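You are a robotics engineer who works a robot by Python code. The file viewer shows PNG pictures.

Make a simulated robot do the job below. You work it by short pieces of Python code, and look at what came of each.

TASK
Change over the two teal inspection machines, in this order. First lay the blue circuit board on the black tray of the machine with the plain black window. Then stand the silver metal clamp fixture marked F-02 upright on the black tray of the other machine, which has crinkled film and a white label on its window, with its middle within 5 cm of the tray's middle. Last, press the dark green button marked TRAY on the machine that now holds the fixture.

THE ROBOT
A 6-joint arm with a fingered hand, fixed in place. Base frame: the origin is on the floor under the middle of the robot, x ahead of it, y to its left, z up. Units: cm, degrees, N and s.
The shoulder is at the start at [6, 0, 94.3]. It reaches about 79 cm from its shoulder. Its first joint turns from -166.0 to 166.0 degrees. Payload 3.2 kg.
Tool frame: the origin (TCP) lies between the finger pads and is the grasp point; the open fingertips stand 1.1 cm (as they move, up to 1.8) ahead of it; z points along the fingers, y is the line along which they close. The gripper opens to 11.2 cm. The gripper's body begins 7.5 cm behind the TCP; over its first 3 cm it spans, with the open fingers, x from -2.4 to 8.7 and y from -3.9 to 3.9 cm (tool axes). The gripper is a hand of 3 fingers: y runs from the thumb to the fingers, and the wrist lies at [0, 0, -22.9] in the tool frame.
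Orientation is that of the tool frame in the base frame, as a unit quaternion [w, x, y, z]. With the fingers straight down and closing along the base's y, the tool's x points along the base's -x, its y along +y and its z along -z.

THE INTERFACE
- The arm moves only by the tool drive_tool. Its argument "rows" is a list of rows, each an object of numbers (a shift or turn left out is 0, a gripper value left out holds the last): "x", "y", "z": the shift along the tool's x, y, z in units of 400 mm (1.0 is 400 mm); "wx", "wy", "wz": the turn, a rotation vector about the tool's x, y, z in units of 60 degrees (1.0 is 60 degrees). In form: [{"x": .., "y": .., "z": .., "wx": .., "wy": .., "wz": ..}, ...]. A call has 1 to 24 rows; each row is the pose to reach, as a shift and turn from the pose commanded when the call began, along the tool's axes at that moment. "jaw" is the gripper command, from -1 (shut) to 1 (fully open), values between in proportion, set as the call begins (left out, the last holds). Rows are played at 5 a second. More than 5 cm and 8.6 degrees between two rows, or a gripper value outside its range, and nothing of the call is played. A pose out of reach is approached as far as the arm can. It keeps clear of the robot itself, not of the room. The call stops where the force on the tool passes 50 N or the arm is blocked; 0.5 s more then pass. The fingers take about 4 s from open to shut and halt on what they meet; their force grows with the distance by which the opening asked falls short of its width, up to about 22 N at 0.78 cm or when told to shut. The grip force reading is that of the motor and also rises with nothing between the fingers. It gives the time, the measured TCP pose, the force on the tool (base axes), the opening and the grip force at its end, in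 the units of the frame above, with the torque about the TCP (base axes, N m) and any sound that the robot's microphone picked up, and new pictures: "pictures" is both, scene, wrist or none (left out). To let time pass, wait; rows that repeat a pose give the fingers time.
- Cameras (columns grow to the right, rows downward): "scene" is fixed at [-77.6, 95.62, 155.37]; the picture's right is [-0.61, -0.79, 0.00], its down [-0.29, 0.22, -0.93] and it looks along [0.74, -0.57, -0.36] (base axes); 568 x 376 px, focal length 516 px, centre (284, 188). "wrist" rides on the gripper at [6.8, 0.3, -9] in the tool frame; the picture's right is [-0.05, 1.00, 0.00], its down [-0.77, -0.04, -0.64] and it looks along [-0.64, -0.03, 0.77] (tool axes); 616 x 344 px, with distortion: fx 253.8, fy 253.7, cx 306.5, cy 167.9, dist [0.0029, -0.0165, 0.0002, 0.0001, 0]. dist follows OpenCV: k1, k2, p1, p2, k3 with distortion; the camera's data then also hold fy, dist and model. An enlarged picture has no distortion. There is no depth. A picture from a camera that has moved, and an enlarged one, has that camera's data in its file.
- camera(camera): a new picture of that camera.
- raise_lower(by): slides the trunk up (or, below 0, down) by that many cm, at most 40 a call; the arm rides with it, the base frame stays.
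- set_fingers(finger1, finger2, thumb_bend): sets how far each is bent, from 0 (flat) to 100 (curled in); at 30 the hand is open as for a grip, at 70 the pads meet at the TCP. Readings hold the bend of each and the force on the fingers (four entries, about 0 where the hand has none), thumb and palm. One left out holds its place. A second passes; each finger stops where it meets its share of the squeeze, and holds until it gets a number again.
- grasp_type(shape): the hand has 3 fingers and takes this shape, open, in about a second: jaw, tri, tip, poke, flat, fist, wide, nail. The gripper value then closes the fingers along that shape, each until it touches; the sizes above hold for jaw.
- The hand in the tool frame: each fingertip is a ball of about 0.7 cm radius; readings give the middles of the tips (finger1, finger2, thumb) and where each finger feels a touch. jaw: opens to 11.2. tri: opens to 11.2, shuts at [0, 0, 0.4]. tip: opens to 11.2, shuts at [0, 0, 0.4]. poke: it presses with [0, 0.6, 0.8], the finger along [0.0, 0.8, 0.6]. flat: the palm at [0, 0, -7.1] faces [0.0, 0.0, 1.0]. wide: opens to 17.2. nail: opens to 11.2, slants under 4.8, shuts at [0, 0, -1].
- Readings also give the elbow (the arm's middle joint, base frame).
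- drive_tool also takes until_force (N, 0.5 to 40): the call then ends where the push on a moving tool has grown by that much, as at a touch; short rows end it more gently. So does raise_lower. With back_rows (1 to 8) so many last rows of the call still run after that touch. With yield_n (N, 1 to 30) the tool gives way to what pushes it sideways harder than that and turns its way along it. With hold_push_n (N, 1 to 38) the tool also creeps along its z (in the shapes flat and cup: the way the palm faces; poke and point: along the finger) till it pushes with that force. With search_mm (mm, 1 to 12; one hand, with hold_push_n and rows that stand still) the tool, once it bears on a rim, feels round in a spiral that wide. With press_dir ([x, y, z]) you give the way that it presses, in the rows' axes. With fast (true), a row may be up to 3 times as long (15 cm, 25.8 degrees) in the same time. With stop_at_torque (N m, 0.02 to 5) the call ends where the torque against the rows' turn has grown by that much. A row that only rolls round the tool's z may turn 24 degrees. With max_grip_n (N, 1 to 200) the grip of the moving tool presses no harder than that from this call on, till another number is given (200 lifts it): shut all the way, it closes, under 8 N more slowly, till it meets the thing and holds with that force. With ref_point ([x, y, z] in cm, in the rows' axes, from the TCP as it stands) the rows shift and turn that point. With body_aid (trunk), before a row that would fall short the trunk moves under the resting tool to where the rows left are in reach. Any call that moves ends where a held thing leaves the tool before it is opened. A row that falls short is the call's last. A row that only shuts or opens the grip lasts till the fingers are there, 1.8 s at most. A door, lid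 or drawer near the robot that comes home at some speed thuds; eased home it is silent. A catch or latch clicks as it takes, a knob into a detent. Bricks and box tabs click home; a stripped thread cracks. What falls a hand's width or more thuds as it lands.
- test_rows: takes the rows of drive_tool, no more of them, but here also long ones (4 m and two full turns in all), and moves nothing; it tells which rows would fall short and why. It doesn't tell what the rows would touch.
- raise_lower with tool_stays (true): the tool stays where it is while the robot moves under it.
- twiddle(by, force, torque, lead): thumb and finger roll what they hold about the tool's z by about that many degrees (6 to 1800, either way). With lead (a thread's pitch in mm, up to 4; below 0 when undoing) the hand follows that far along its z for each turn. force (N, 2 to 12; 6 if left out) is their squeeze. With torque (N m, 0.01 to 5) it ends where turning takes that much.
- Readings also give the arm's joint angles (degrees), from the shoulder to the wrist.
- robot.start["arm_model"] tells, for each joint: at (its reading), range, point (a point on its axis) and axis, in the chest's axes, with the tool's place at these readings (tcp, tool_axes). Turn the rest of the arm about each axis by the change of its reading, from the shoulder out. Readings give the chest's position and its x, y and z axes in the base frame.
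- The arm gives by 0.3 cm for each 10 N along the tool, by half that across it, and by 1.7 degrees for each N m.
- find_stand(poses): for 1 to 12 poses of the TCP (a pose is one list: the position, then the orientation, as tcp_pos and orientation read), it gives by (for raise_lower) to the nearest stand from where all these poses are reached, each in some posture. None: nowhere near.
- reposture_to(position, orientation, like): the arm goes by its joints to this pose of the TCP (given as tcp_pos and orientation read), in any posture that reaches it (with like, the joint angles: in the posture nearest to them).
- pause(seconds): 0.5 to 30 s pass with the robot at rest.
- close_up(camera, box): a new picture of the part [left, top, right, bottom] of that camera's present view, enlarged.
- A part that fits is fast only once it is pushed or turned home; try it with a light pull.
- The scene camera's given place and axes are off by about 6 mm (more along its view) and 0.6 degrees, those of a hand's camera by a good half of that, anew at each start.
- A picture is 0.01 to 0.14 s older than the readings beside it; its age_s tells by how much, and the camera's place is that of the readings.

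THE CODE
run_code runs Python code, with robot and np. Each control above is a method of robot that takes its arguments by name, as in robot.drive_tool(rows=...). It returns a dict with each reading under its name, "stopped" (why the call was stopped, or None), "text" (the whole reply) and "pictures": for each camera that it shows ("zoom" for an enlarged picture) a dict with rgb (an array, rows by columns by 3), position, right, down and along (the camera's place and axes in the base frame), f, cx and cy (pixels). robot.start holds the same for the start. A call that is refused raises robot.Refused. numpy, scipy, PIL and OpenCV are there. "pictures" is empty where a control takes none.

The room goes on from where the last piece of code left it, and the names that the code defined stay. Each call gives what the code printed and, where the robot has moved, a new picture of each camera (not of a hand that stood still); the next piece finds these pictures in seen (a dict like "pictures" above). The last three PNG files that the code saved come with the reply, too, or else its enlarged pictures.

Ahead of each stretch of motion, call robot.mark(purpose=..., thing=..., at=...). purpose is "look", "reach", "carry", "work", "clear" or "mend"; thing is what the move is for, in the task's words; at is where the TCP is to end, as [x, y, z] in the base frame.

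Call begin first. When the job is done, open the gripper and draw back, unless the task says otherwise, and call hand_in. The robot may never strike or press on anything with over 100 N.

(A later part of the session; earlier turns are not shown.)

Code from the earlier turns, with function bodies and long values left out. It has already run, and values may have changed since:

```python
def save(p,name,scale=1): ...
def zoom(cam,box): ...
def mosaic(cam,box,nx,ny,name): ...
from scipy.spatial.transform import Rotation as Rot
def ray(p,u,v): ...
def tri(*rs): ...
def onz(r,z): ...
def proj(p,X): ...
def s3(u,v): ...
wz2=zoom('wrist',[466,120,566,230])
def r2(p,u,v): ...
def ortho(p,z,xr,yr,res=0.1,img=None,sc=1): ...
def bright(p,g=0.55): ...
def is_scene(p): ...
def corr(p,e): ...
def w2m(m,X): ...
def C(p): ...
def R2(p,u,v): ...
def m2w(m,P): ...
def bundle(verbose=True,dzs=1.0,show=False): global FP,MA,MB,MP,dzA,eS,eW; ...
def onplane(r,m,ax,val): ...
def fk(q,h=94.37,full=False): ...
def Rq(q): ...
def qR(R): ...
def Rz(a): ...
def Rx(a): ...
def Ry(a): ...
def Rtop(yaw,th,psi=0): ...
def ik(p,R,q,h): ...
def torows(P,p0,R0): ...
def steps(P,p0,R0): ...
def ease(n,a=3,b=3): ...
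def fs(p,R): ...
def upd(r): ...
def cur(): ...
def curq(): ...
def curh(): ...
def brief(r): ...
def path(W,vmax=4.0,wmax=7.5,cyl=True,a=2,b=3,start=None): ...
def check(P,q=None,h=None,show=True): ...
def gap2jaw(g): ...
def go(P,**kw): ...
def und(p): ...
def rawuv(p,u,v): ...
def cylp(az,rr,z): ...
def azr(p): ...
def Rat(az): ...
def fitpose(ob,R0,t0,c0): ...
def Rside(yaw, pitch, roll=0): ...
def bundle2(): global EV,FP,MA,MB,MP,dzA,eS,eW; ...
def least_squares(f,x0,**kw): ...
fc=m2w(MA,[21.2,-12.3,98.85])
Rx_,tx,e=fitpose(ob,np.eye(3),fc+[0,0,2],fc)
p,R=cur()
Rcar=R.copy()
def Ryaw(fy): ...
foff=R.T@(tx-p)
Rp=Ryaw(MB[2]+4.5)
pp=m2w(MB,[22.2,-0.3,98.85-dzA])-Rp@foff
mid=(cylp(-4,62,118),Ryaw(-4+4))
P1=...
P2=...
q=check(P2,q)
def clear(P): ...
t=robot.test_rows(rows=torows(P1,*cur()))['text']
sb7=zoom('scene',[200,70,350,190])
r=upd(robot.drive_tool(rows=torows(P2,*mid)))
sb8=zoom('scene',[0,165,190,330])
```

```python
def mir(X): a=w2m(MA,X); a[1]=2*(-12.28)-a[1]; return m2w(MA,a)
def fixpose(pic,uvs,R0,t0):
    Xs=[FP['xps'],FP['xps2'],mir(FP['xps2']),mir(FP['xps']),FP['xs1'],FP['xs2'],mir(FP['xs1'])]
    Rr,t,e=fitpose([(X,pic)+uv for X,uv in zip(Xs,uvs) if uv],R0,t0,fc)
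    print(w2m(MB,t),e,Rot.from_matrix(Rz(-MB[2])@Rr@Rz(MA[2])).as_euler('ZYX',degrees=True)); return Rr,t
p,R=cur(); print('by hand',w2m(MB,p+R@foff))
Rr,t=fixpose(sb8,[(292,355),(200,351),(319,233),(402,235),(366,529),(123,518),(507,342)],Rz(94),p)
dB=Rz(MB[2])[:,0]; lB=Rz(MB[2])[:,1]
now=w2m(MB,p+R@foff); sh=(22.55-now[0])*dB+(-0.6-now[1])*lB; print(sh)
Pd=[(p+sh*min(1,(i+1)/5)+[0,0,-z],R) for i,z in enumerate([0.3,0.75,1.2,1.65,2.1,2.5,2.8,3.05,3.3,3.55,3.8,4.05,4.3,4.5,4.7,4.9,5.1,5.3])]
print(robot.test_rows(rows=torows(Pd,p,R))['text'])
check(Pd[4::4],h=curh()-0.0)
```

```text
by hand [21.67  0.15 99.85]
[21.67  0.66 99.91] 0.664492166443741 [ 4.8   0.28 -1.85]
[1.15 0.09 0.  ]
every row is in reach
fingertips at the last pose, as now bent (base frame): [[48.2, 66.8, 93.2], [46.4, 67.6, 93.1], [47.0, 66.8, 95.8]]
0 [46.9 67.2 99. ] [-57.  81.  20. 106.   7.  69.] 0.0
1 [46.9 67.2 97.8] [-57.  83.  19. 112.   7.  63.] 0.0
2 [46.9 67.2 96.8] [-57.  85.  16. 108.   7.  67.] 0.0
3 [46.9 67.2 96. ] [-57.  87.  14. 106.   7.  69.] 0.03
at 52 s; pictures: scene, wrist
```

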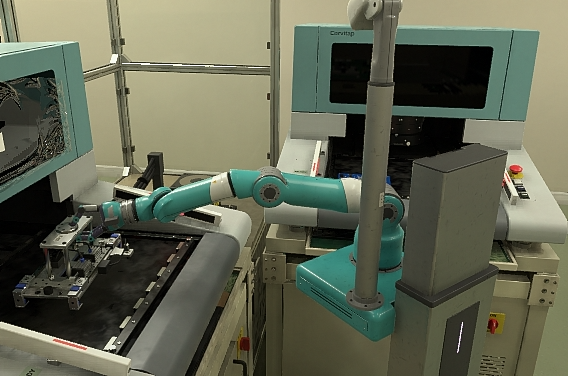

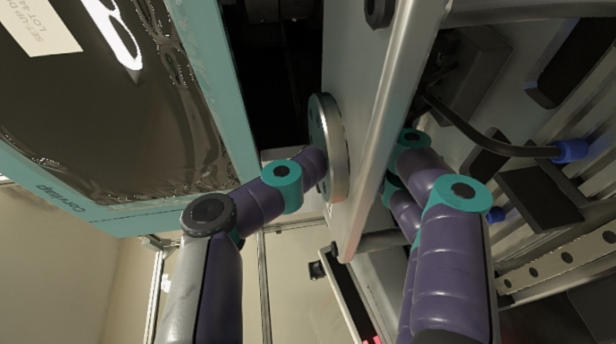

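```python
sh=(22.4-now[0])*dB+(-0.7-now[1])*lB
Pd=[(p+sh*min(1,(i+1)/5)+[0,0,-z],R) for i,z in enumerate([0.3,0.75,1.2,1.65,2.1,2.5,2.8,3.05,3.3,3.55,3.8,4.05,4.3,4.5,4.7,4.9,5.1,5.3])]
robot.mark(purpose='carry',thing='silver metal clamp fixture F-02',at=[float(p[0]+sh[0]),float(p[1]+sh[1]),97.0])
r=go(Pd,until_force=21); brief(r)
sb9=zoom('scene',[0,165,190,330]); save(sb9,'sb.png',2)
```

```text
stopped stopped in row 14: the force on the tool changed by as much as was asked; the commanded pose now lies on the row's line, as far along as the tool got
time_s 55.1
tcp_pos [46.89, 66.87, 97.47]
orientation [-0.634, 0.737, -0.176, 0.155]
contact_force [0.3, 1.8, -9.7]
ft_torque [-0.05, 0.06, -0.02]
finger_gap 1.45
grip_force 22.1
bend [58.0, 58.0, 70.0]
finger forces [13.8, 13.6, 0.0, 0.0, 17.5, 0.0]
fingertips [[1.05, 2.26, 0.58], [-1.01, 2.32, 0.57], [0.01, -0.23, -0.17]]
joint angles [-56.9, 79.1, 0.0, 27.4, 140.9, 11.4, 31.8]
chest position [0.09, 0.08, 102.95]
touch [[0.97, 1.86, 0.64], [-1.06, 1.83, 0.45], [-0.03, 0.24, -0.03]]
joints allow a turn about the tool's z of [140.0, -210.0]
stopped in row 14 the force on the tool changed by as much as was asked; the commanded pose now lies on the row's line, as far along as the tool got
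at 55 s; pictures: scene, wrist, sb.png
```

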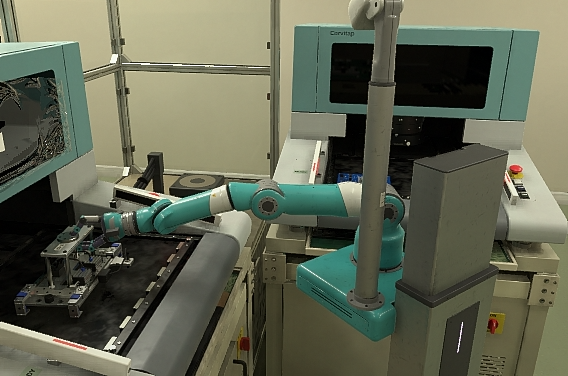

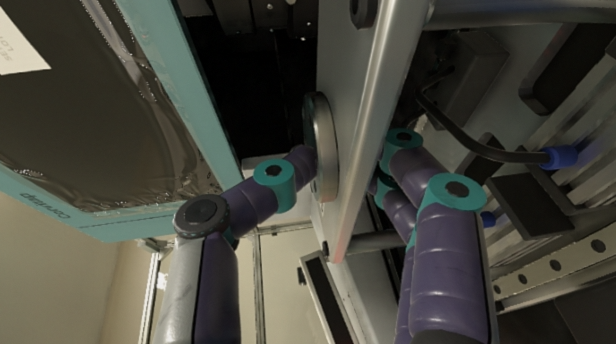

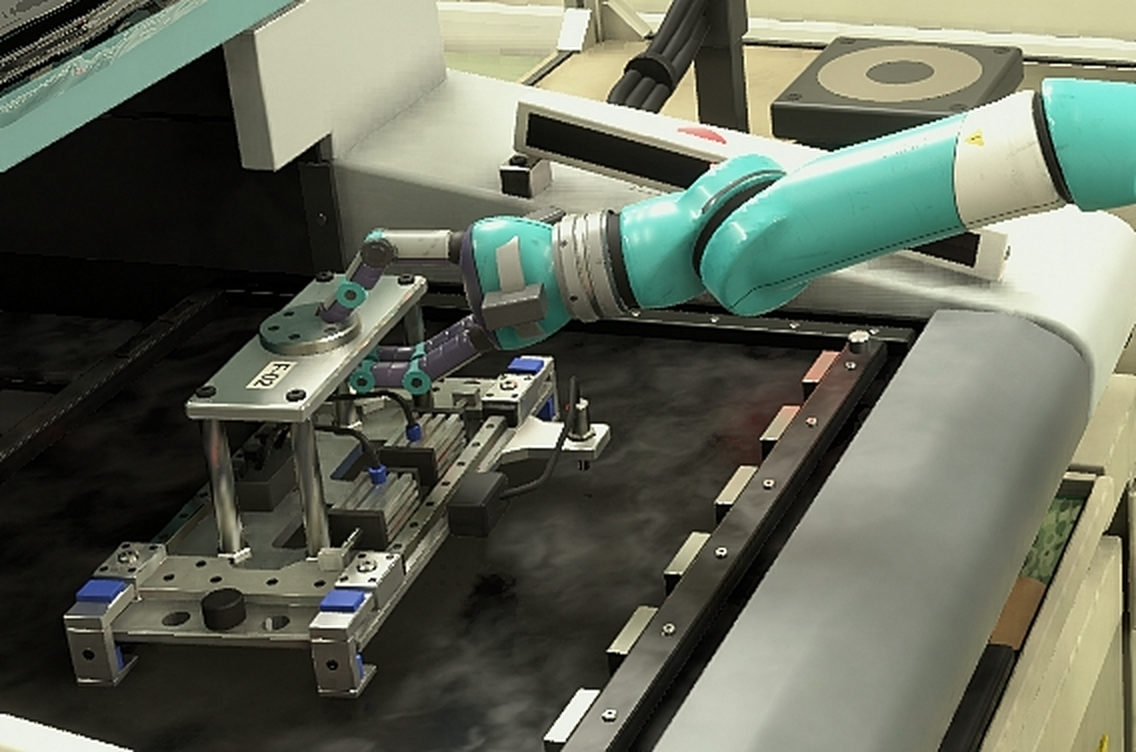

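```python
p,R=cur(); print('by hand',w2m(MB,p+R@foff))
Rr,t=fixpose(sb9,[(295,394),(205,391),(324,276),(405,279),(367,566),(128,556),(509,384)],Rz(94),p)
r=go([(p+[0,0,-z],R) for z in (0.2,0.4,0.5)]); print(r['tcp_pos'],r['contact_force'],r['fingertips'])
robot.mark(purpose='clear',thing='silver metal clamp fixture F-02',at=list(map(float,p-8*R[:,2])))
r=upd(robot.drive_tool(rows=[{}],jaw=gap2jaw(3.4))); brief(r)
sb9=zoom('scene',[0,165,190,330]); save(sb9,'sb.png',2)
```

```text
by hand [22.34 -0.79 96.26]
[22.44 -0.32 96.89] 0.6882431341685421 [ 4.48  0.78 -0.35]
[46.88, 66.85, 97.45] [-0.1, 3.0, -5.0] [[1.05, 2.26, 0.58], [-1.01, 2.32, 0.57], [0.06, -0.35, -0.06]]
stopped None
time_s 58.0
tcp_pos [46.78, 66.77, 97.66]
orientation [-0.636, 0.735, -0.176, 0.156]
contact_force [0.0, 0.1, -2.0]
ft_torque [0.01, 0.02, 0.01]
finger_gap 3.52
grip_force 0.1
bend [56.0, 56.0, 58.0]
finger forces [0.8, 0.8, 0.1, 0.0, 0.0, 0.0]
fingertips [[0.99, 2.55, 0.55], [-0.97, 2.59, 0.56], [0.0, -2.44, 0.26]]
joint angles [-56.8, 79.1, 0.0, 27.8, 142.6, 12.1, 29.7]
chest position [0.05, 0.04, 103.05]
mean force [0.32, 0.26, -3.61]
touch [[1.04, 2.04, 0.42], [-0.93, 2.04, 0.4], None]
joints allow a turn about the tool's z of [140.0, -210.0]
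at 58 s; pictures: scene, wrist, sb.png
```

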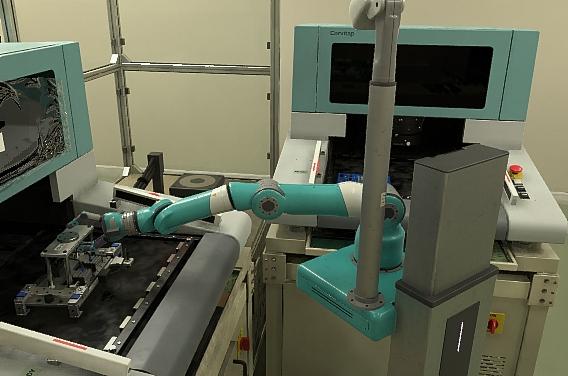

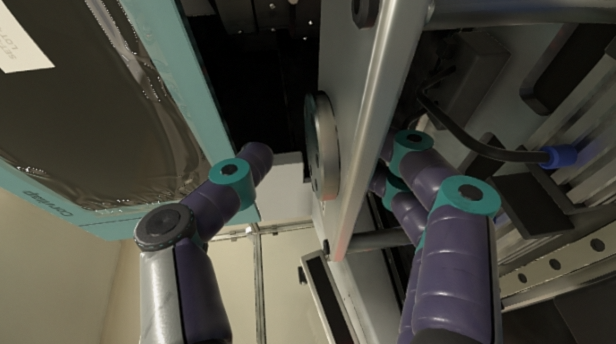

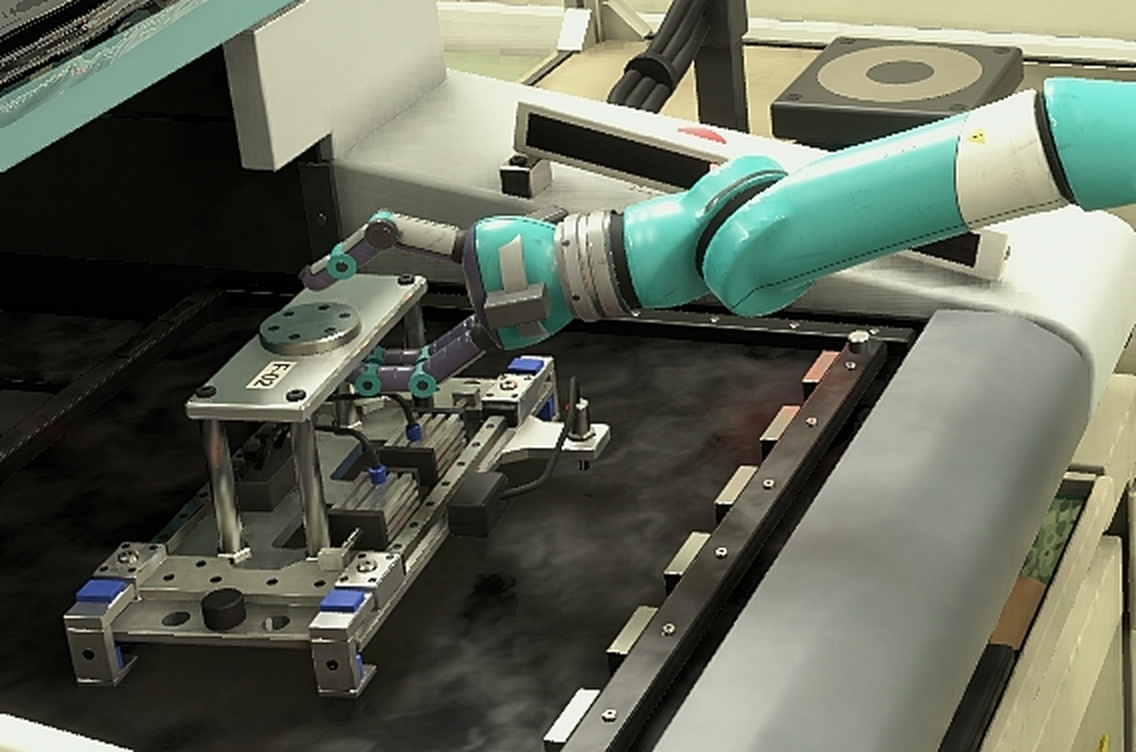

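```python
p,R=cur(); hz=R[:,2]*[1,1,0]; hz/=np.linalg.norm(hz)
pe=p-9.5*hz+[0,0,2.5]-2.0*lB
P=path([(p-0.8*hz+[0,0,-0.6],R),(p-4.8*hz+[0,0,-0.55],R),(pe,R)],1.6,4,cyl=False,a=3,b=1); check(P)
robot.mark(purpose='clear',thing='silver metal clamp fixture F-02',at=list(map(float,pe)))
r=go(P); print(r['stopped'],r['tcp_pos'],r['contact_force'],r['finger forces'])
btn=m2w(MB,MP['tray']*[1,-1,1]); print(btn)
if not r['stopped']:
    robot.mark(purpose='reach',thing='dark green TRAY button',at=list(map(float,btn+[0,0,5])))
    r=upd(robot.grasp_type(shape='poke')); brief(r)
sb10=zoom('scene',[0,165,190,330]); save(sb10,'sb.png',2)
```

```text
0 [46.7 66.5 97.4] [-57.  77.  32. 149.  15.  22.] 0.0
1 [46.4 66.  97.1] [-57.  75.  39. 154.  19.  15.] 0.0
2 [45.8 65.1 97.1] [-57.  71.  48. 157.  24.   9.] 0.0
3 [45.1 63.8 97.1] [-57.  66.  57. 158.  30.   4.] 0.0
4 [44.6 62.5 97.1] [-56.  63.  64. 158.  34.   1.] 0.0
5 [44.3 61.1 97.4] [-56.  60.  70. 157.  38.   0.] 0.0
6 [44.1 59.8 98. ] [-55.  57.  75. 156.  40.  -1.] 0.0
7 [43.9 58.6 98.8] [-54.  54.  79. 155.  42.  -1.] 0.0
8 [43.9 57.5 99.7] [-54.  51.  83. 154.  43.  -1.] 0.0
9 [ 43.8  56.9 100.2] [-53.  50.  85. 153.  44.  -0.] 0.0
None [44.19, 56.95, 99.58] [-0.9, 0.1, -0.2] [0.0, 0.0, 0.0, 0.1, 0.0, 0.0]
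[58.8  26.15 88.85]
stopped None
time_s 62.9
tcp_pos [44.19, 56.94, 99.55]
orientation [-0.634, 0.737, -0.176, 0.155]
contact_force [-0.1, -0.4, -0.4]
ft_torque [0.01, 0.03, 0.02]
finger_gap 0.02
grip_force 0.0
bend [74.0, 74.0, 100.0]
finger forces [0.1, 0.0, 0.0, 0.0, 0.1, 0.1]
fingertips [[1.08, 1.11, -1.57], [-0.97, 1.1, -1.58], [-0.04, 2.15, -1.18]]
joint angles [-52.9, 51.2, 0.0, 83.3, 152.6, 43.0, 0.3]
chest position [0.05, 0.03, 103.05]
at 63 s; pictures: scene, wrist, sb.png
```

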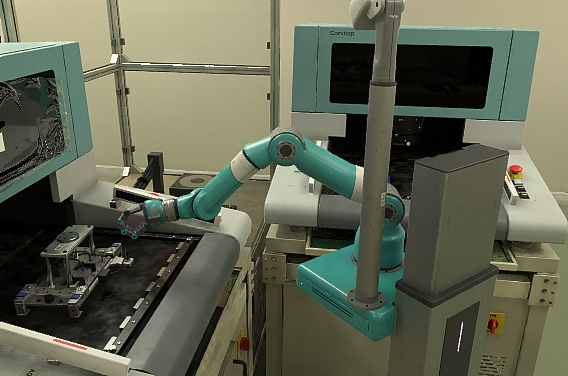

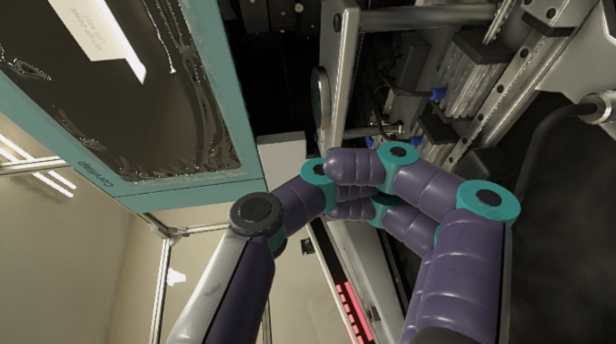

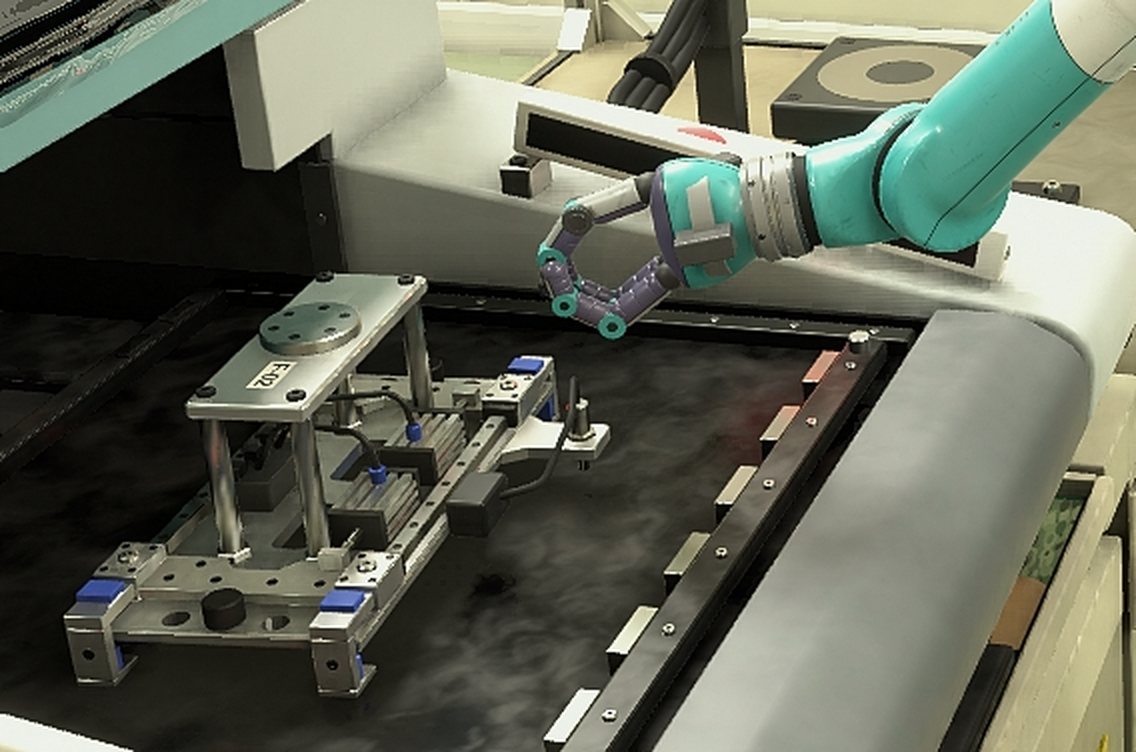

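```python
print(r['text'])
c=robot.camera(camera='wrist'); print(c['text'])
save(zoom('wrist',[200,90,540,290]),'wb.png',2); save(zoom('scene',[105,195,175,245]),'sb.png',2)
```

```text
time_s: 62.9
tcp_pos: [44.19, 56.94, 99.55]
orientation: [-0.634, 0.737, -0.176, 0.155]
contact_force: [-0.1, -0.4, -0.4]
ft_torque: [0.01, 0.03, 0.02]
finger_gap: 0.02
grip_force: 0.0
shape: poke
bend: [74.0, 74.0, 100.0]
finger forces: [0.1, 0.0, 0.0, 0.0, 0.1, 0.1]
fingertips: [[1.08, 1.11, -1.57], [-0.97, 1.1, -1.58], [-0.04, 2.15, -1.18]]
joint angles: [-52.9, 51.2, 0.0, 83.3, 152.6, 43.0, 0.3]
elbow: [20.98, 20.19, 118.84]
trunk travel left (down, up): [-51.3, 7.7]
chest position: [0.05, 0.03, 103.05]
chest axes: [[1.0, 0.0, 0.0], [0.0, 1.0, -0.0002], [0.0, 0.0002, 1.0]]
taken
at 63 s; pictures: wb.png, sb.png
```

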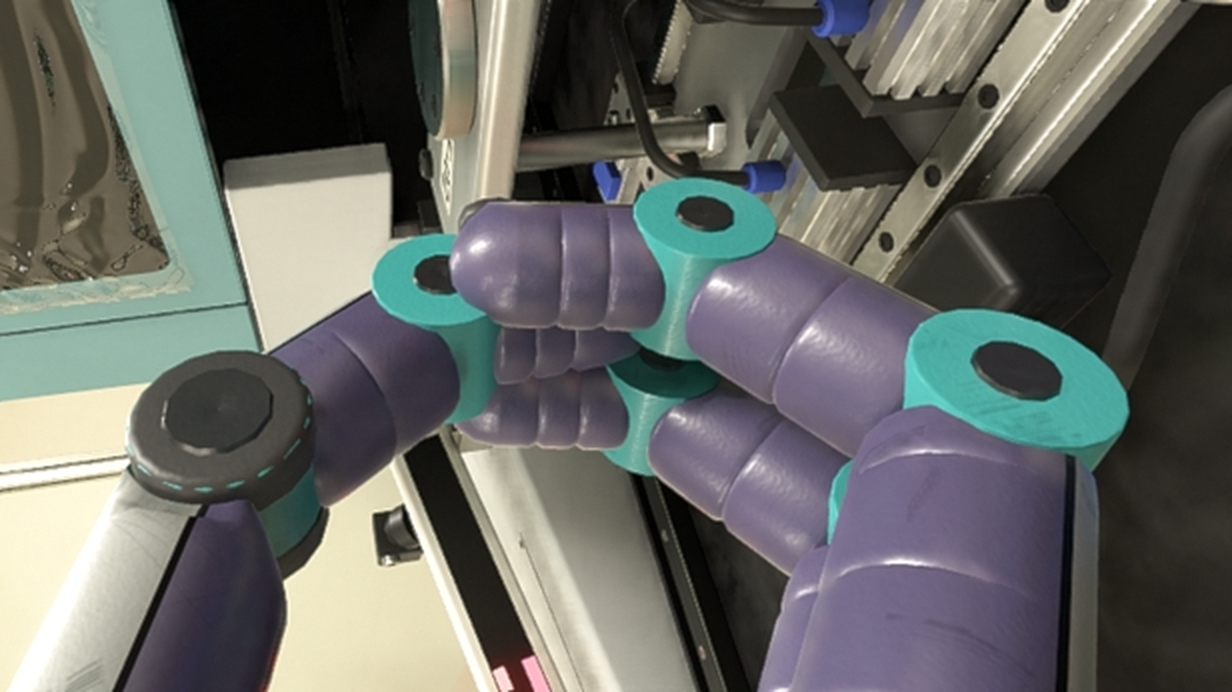

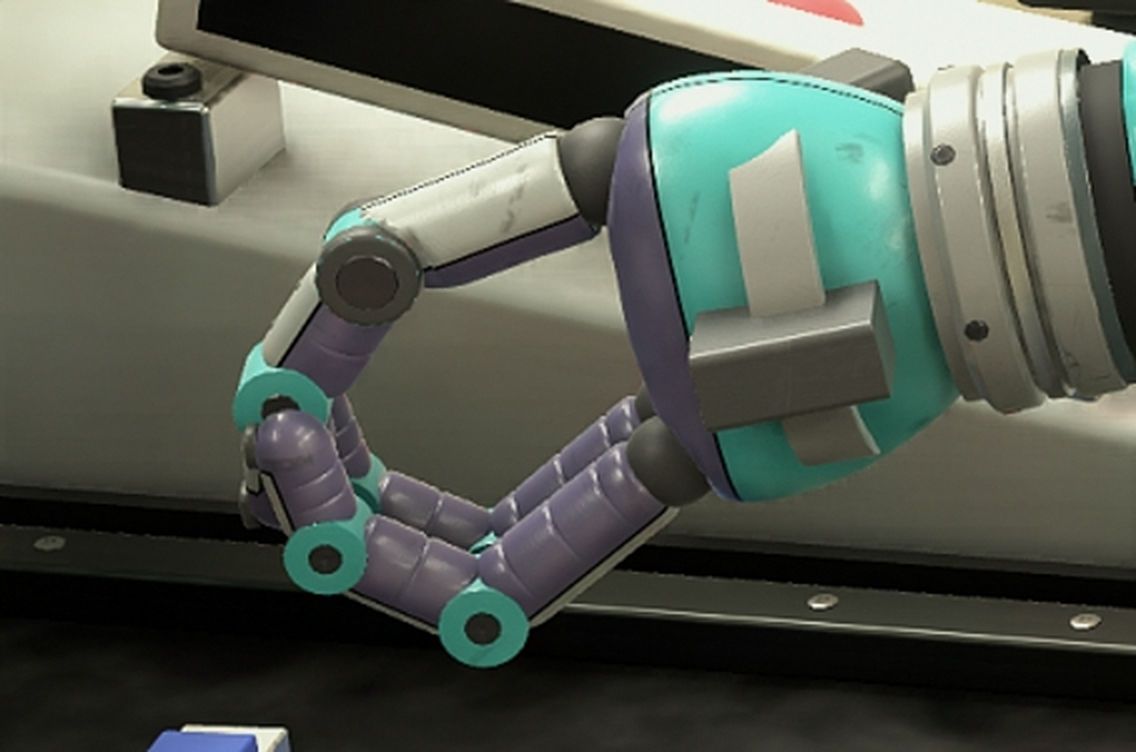

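```python
Rb_=Rside(50,72)
pb=m2w(MB,[0.0,-38.5,94.5])
P=path([(m2w(MB,[7,-18,101.5]),Rside(63,38)),(m2w(MB,[1.5,-33,99.5]),Rside(55,64)),(pb,Rb_)],3.2,5.5,a=3,b=3); check(P)
t=robot.test_rows(rows=torows(P,*cur()))['text']; print(t)
robot.mark(purpose='reach',thing='dark green TRAY button',at=list(map(float,pb)))
if t.startswith('every'):
    r=go(P); brief(r); print(pb)
    wk=zoom('wrist',[130,100,500,344]); save(wk,'wb.png',2)
    sb11=zoom('scene',[140,150,260,240]); save(sb11,'sb.png',2)
```

```text
0 [44.3 56.5 99.7] [-52.  50.  84. 151.  42.   2.] 0.0
1 [ 44.5  55.5 100. ] [-51.  48.  86. 148.  38.   6.] 0.0
2 [ 44.9  53.9 100.5] [-50.  44.  87. 142.  32.  15.] 0.0
3 [ 45.6  51.8 100.9] [-47.  41.  88. 128.  25.  30.] 0.0
4 [ 46.4  49.5 101.2] [-45.  38.  87. 105.  21.  54.] 0.0
5 [ 47.4  47.1 101.4] [-42.  37.  85.  75.  21.  83.] 0.0
6 [ 48.5  44.7 101.5] [-40.  36.  82.  49.  25. 105.] 0.0
7 [ 49.8  42.  101.4] [-37.  36.  79.  32.  32. 117.] 0.0
8 [ 51.   39.1 101.1] [-35.  36.  75.  20.  40. 123.] 0.0
9 [ 52.3  36.2 100.8] [-32.  37.  72.  12.  48. 126.] 0.0
10 [ 53.6  33.3 100.3] [-30.  39.  67.   4.  55. 128.] 0.0
11 [55.  30.6 99.6] [-27.  42.  61.  -2.  63. 128.] 0.0
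12 [56.4 28.2 98. ] [-25.  46.  56.  -7.  69. 129.] 0.0
13 [57.2 26.8 96.3] [-24.  49.  54.  -9.  71. 129.] 0.0
14 [57.7 25.9 95.1] [-23.  50.  52. -10.  72. 129.] 0.0
15 [58.  25.4 94.5] [-23.  51.  52. -11.  72. 130.] 0.0
every row is in reach
fingertips at the last pose, as now bent (base frame): [[57.5, 23.5, 95.5], [56.1, 24.8, 95.6], [56.3, 23.6, 94.9]]
stopped None
time_s 66.6
tcp_pos [57.83, 25.5, 94.39]
orientation [-0.149, 0.927, -0.339, 0.054]
contact_force [0.4, -0.1, -0.1]
ft_torque [0.0, -0.02, 0.0]
finger_gap 0.02
grip_force 0.0
bend [81.0, 81.0, 34.0]
finger forces [0.0, 0.0, 0.0, 0.0, 0.0, 0.1]
fingertips [[0.99, 1.02, -2.78], [-1.08, 0.99, -2.85], [0.0, -0.02, 0.32]]
joint angles [-23.0, 50.9, 0.0, 52.9, -10.2, 70.7, 130.2]
chest position [0.05, 0.02, 103.05]
joints allow a turn about the tool's z of [40.0, -300.0]
[58.   25.44 94.5 ]
at 67 s; pictures: scene, wrist, wb.png, sb.png
```

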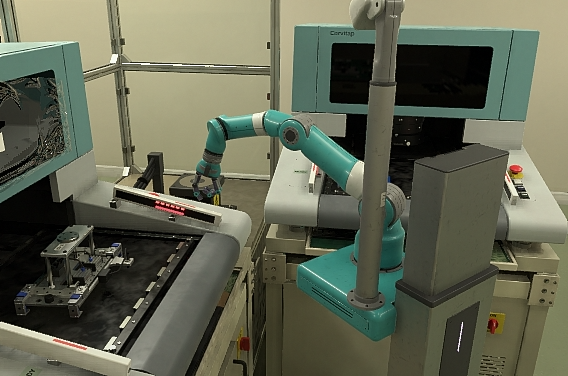

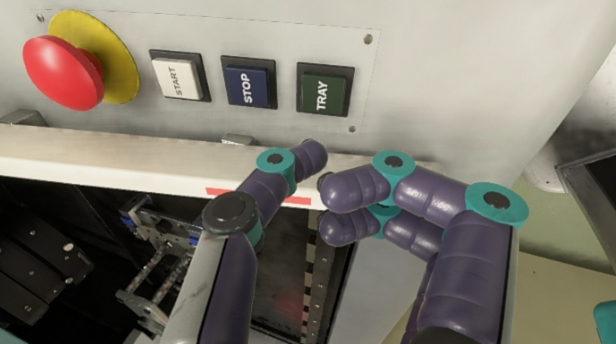

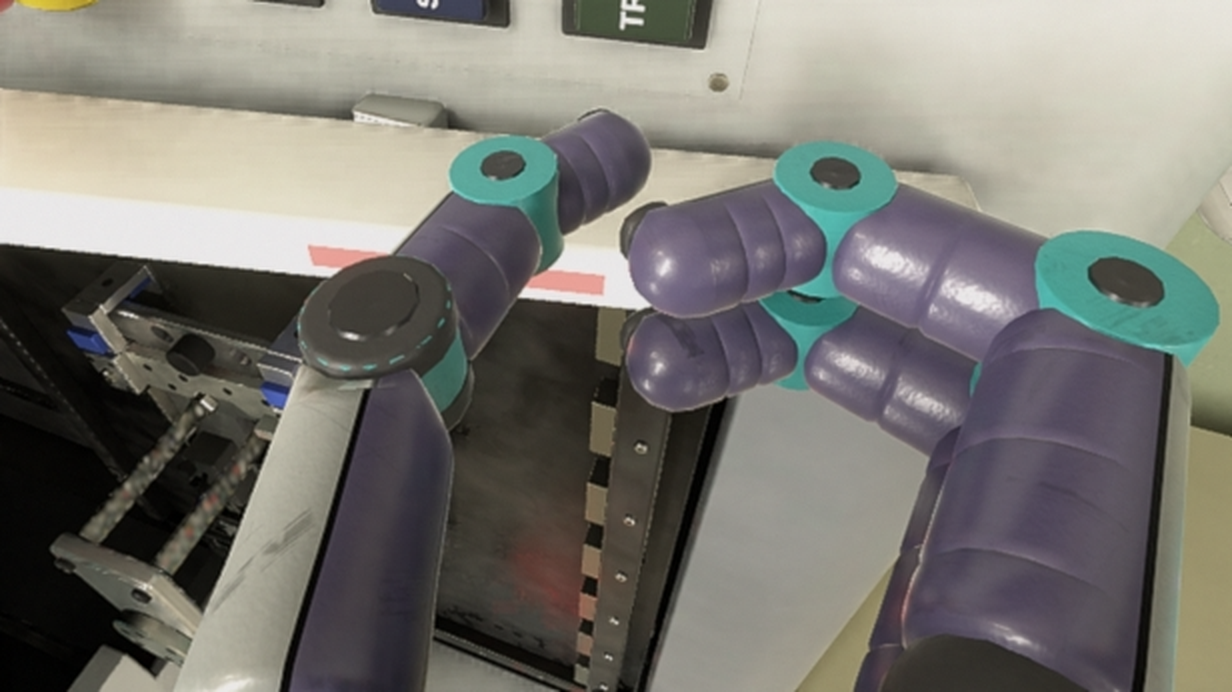

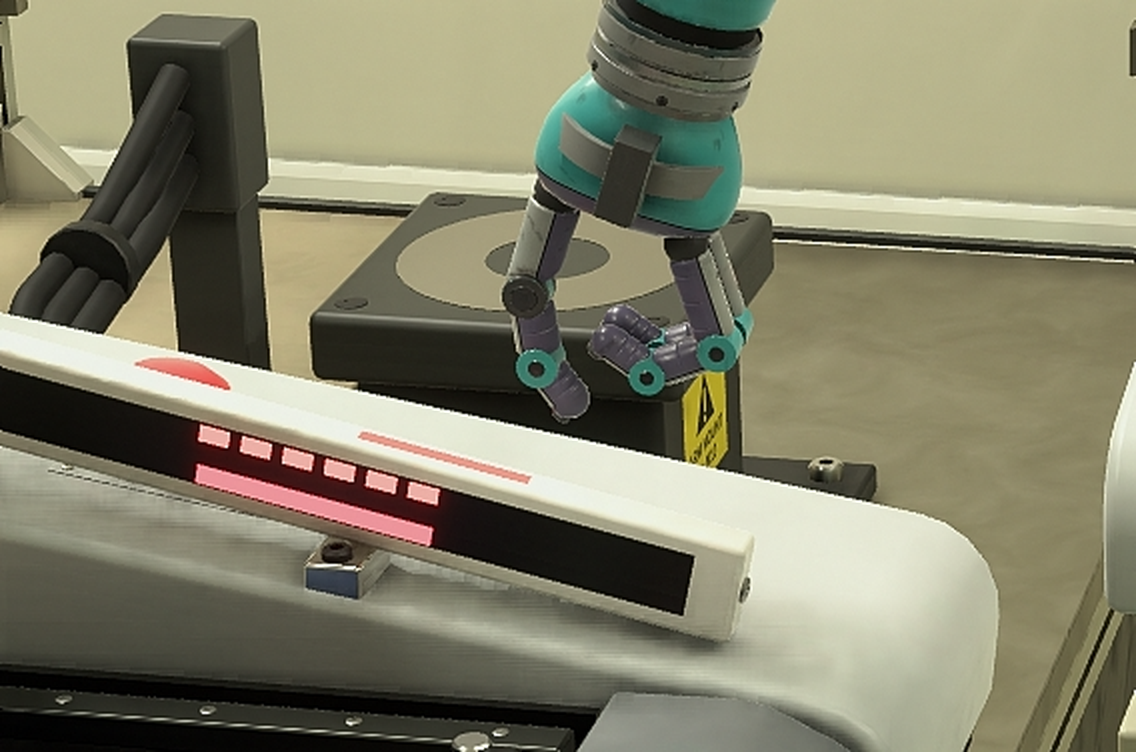

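```python
wl=zoom('wrist',[140,20,400,165]); save(wl,'wb.png',2)
wr=seen['wrist']
for n,a,b in (('tray',(322.5,95),(570,198)),('stop',(246,87.5),(650,305)),('start',(177.5,80),(728,408))):
    X,e=tri(ray(C(wr),*a),R2(wz2,*b)); print(n,X,w2m(MB,X),e)
    if n=='tray': btn2=X
print(2*proj(C(wl),btn2),2*proj(C(wl),btn))
```

```text
tray [58.89 26.04 88.78] [  1.05 -38.71  88.78] [0.16, 0.16]
stop [62.24 29.48 89.31] [  5.85 -38.65  89.31] [0.09, 0.09]
start [65.47 32.66 90.09] [ 10.39 -38.69  90.09] [0.13, 0.13]
[859.67 372.87] [856.23 384.92]
at 67 s; pictures: wb.png
```

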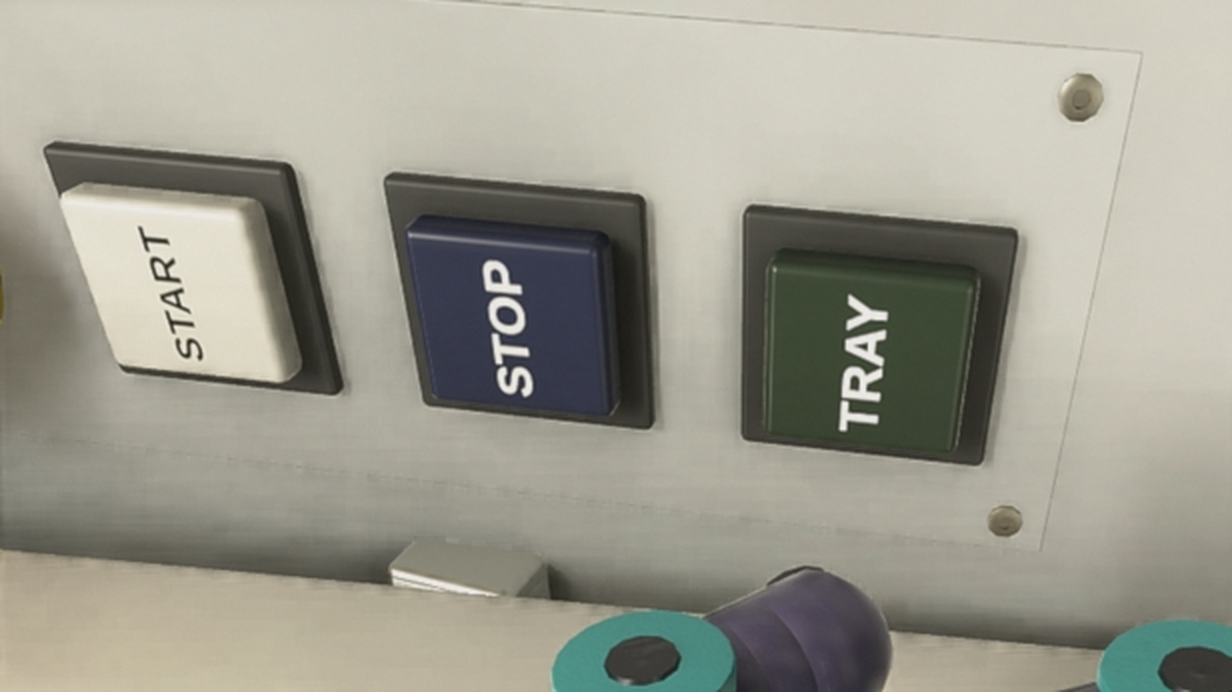

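```python
nb=Rz(MB[2])@np.array([-np.sin(np.radians(8.3)),0,np.cos(np.radians(8.3))])
bt=onz(R2(wl,868,358),88.8); bt=(bt+btn2)/2
p,R=cur(); pt=bt+0.7*nb-R@np.array([0,-0.02,0.32]); print(bt,pt)
robot.mark(purpose='work',thing='dark green TRAY button',at=list(map(float,pt-0.5*nb)))
pa=pt+0.6*nb
P=[(p+(pa-p)*u,R) for u in np.linspace(0,1,10)[1:]]+[(pt-nb*x,R) for x in np.arange(-0.35,1.5,0.15)]
print(len(P))
r=go(P,until_force=9); print(r['text']); print('depth',(pt-cur()[0])@nb)
wm=zoom('wrist',[170,70,430,230]); save(wm,'wb.png',2)
```

```text
[58.93 25.92 88.79] [58.78 25.76 89.78]
22
time_s: 70.8
tcp_pos: [58.86, 25.62, 89.53]
orientation: [-0.149, 0.927, -0.34, 0.056]
contact_force: [-0.7, -1.0, 3.0]
ft_torque: [0.02, 0.05, -0.01]
finger_gap: 0.02
grip_force: 0.1
shape: poke
bend: [81.0, 81.0, 34.0]
finger forces: [0.0, 0.0, 0.0, 0.0, 2.3, 0.0]
fingertips: [[0.99, 1.02, -2.78], [-1.08, 0.99, -2.85], [0.02, 0.11, 0.34]]
touch: [-, -, [0.3, 0.31, 1.16]]
joint angles: [-22.8, 56.2, 0.0, 53.0, -7.4, 64.3, 130.9]
elbow: [30.38, 10.08, 116.66]
joints allow a turn about the tool's z of: [40.0, -300.0]
trunk travel left (down, up): [-51.3, 7.7]
chest position: [0.03, 0.01, 103.05]
chest axes: [[1.0, 0.0, 0.0002], [0.0, 1.0, 0.0], [-0.0002, 0.0, 1.0]]
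heard: click
stopped in row 18: the force on the tool changed by as much as was asked; the commanded pose now lies on the row's line, as far along as the tool got
depth 0.2434513061103966
at 71 s; pictures: scene, wrist, wb.png
```

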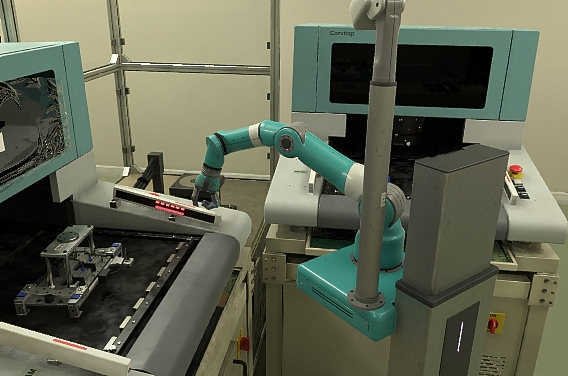

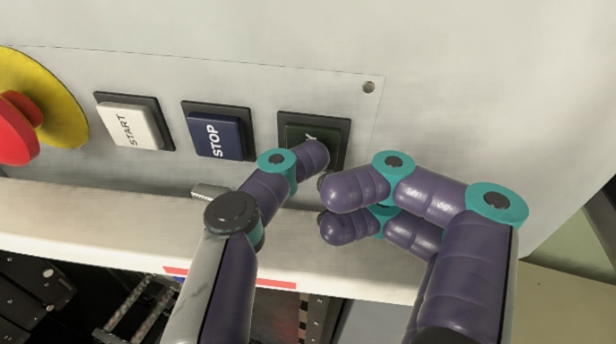

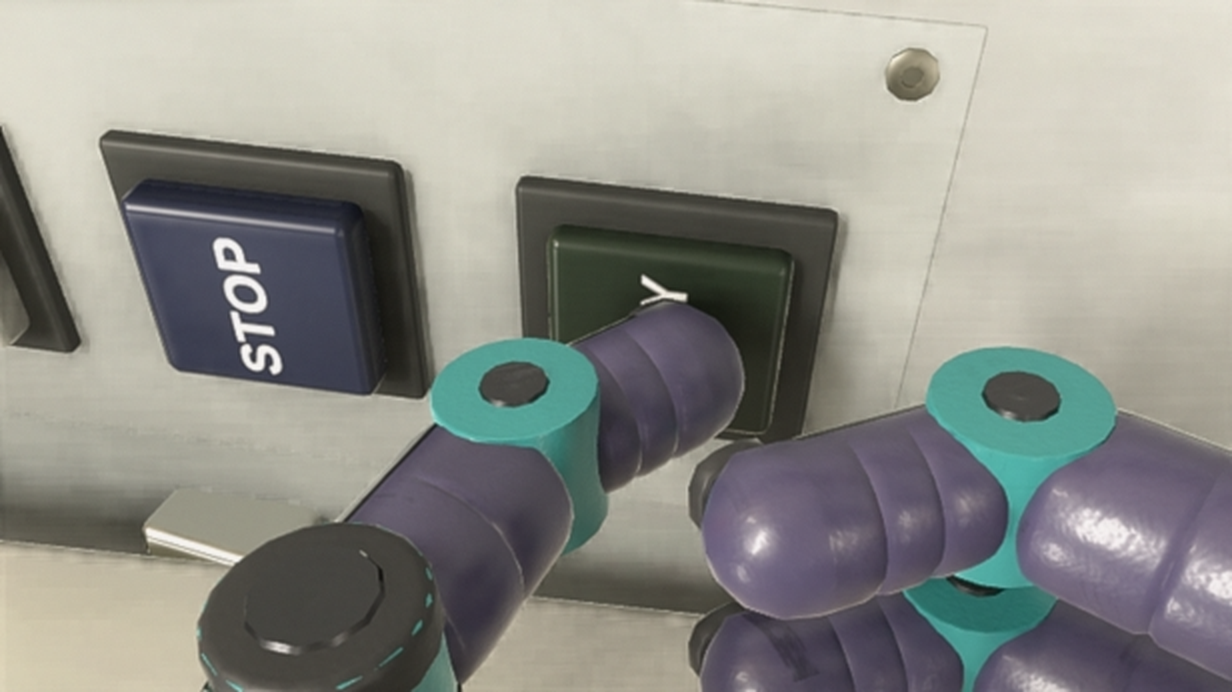

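```python
p,R=cur(); pe=m2w(MB,[-9,-37,105])
P=path([(p+4*nb,R),(pe,R)],3.0,5,cyl=False,a=2,b=3); check(P[-1:])
t=robot.test_rows(rows=torows(P,*cur()))['text']; print(t)
robot.mark(purpose='clear',thing='dark green TRAY button',at=list(map(float,pe)))
if t.startswith('every'):
    r=go(P); print(r['text'])
    r=upd(robot.grasp_type(shape='jaw')); print(r['text'])
sb12=zoom('scene',[0,165,190,330]); save(sb12,'sb.png',2)
save(zoom('scene',[300,130,440,220]),'sa.png',2)
```

```text
0 [ 50.6  20.1 105. ] [-20.  26.  74. -11.  75. 126.] 0.0
every row is in reach
fingertips at the last pose, as now bent (base frame): [[50.2, 18.2, 107.4], [48.7, 19.5, 107.4], [50.6, 20.2, 104.7]]
time_s: 73.0
tcp_pos: [50.78, 20.19, 105.01]
orientation: [-0.147, 0.927, -0.341, 0.051]
contact_force: [-0.7, 0.0, 0.5]
ft_torque: [0.01, 0.0, 0.02]
finger_gap: 0.02
grip_force: 0.0
shape: poke
bend: [81.0, 81.0, 34.0]
finger forces: [0.1, 0.0, 0.0, 0.0, 0.0, 0.1]
fingertips: [[0.99, 1.02, -2.78], [-1.08, 0.99, -2.85], [-0.04, -0.02, 0.35]]
joint angles: [-20.1, 26.8, 0.0, 73.0, -11.5, 76.5, 125.8]
elbow: [21.37, 5.56, 128.08]
joints allow a turn about the tool's z of: [40.0, -290.0]
trunk travel left (down, up): [-51.3, 7.7]
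chest position: [0.05, 0.02, 103.05]
chest axes: [[1.0, 0.0, 0.0], [0.0, 1.0, -0.0001], [0.0, 0.0001, 1.0]]
time_s: 73.9
tcp_pos: [50.77, 20.2, 105.01]
orientation: [-0.148, 0.927, -0.34, 0.051]
contact_force: [-0.2, -1.0, 0.3]
ft_torque: [-0.02, 0.03, -0.01]
finger_gap: 11.0
grip_force: 0.1
shape: jaw
bend: [33.0, 33.0, 30.0]
finger forces: [0.0, 0.0, 0.0, 0.0, 0.1, 0.0]
fingertips: [[1.01, 5.79, 0.45], [-1.04, 5.81, 0.54], [-0.01, -6.19, 0.51]]
joint angles: [-20.1, 26.9, 0.0, 72.9, -11.6, 76.7, 125.8]
elbow: [21.37, 5.56, 128.08]
trunk travel left (down, up): [-51.3, 7.7]
chest position: [0.05, 0.02, 103.05]
chest axes: [[1.0, 0.0, 0.0], [0.0, 1.0, -0.0001], [0.0, 0.0001, 1.0]]
at 74 s; pictures: scene, wrist, sb.png, sa.png
```

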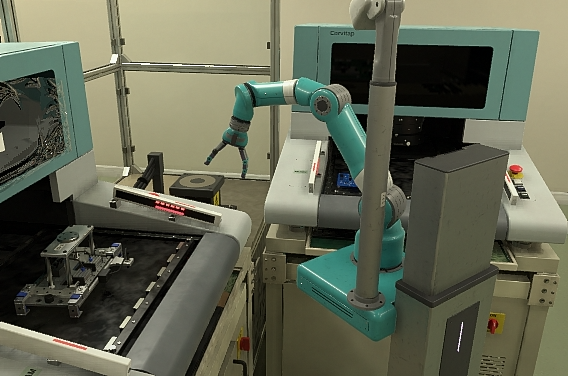

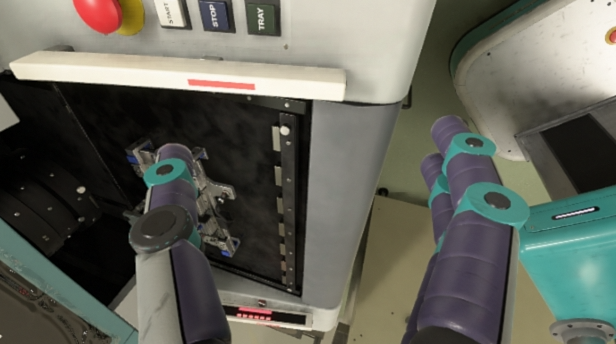

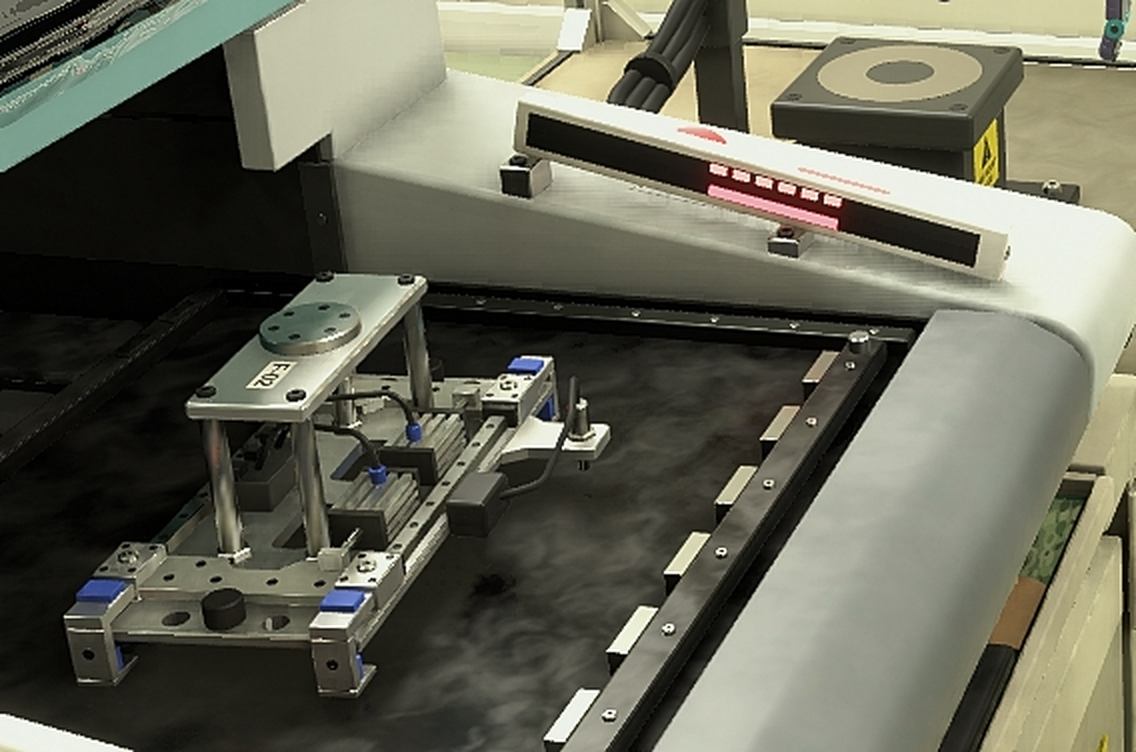

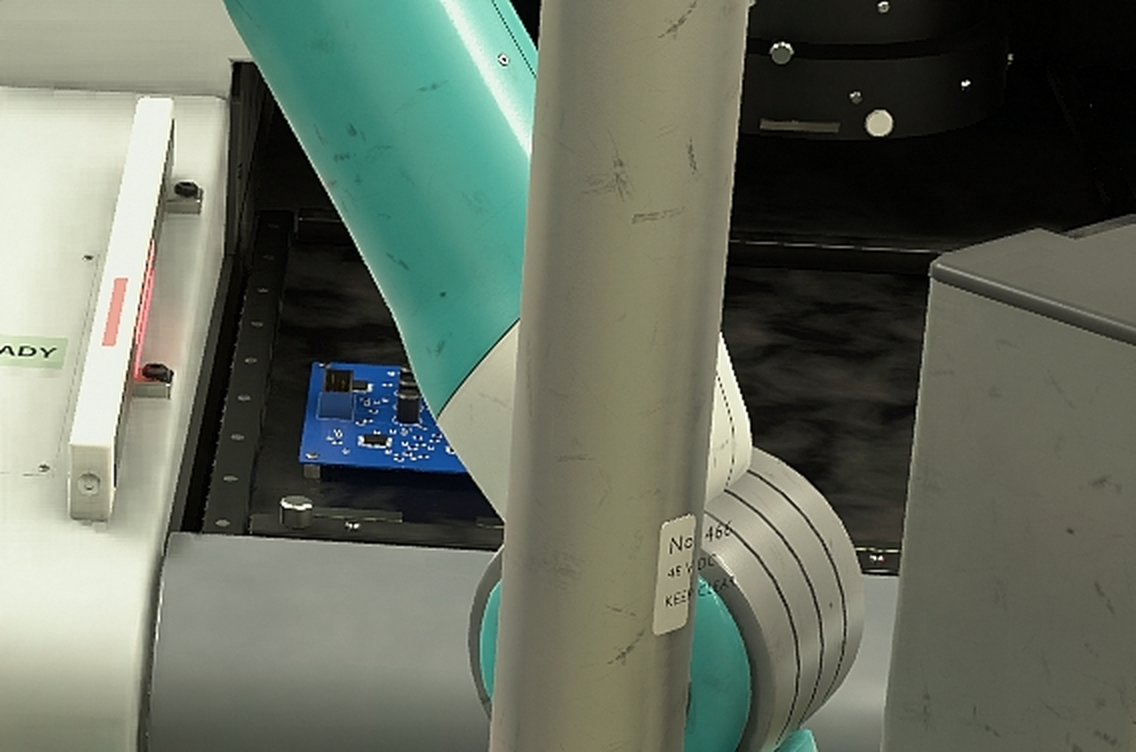

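Request:
hand_in()

```text
Handed in.
```

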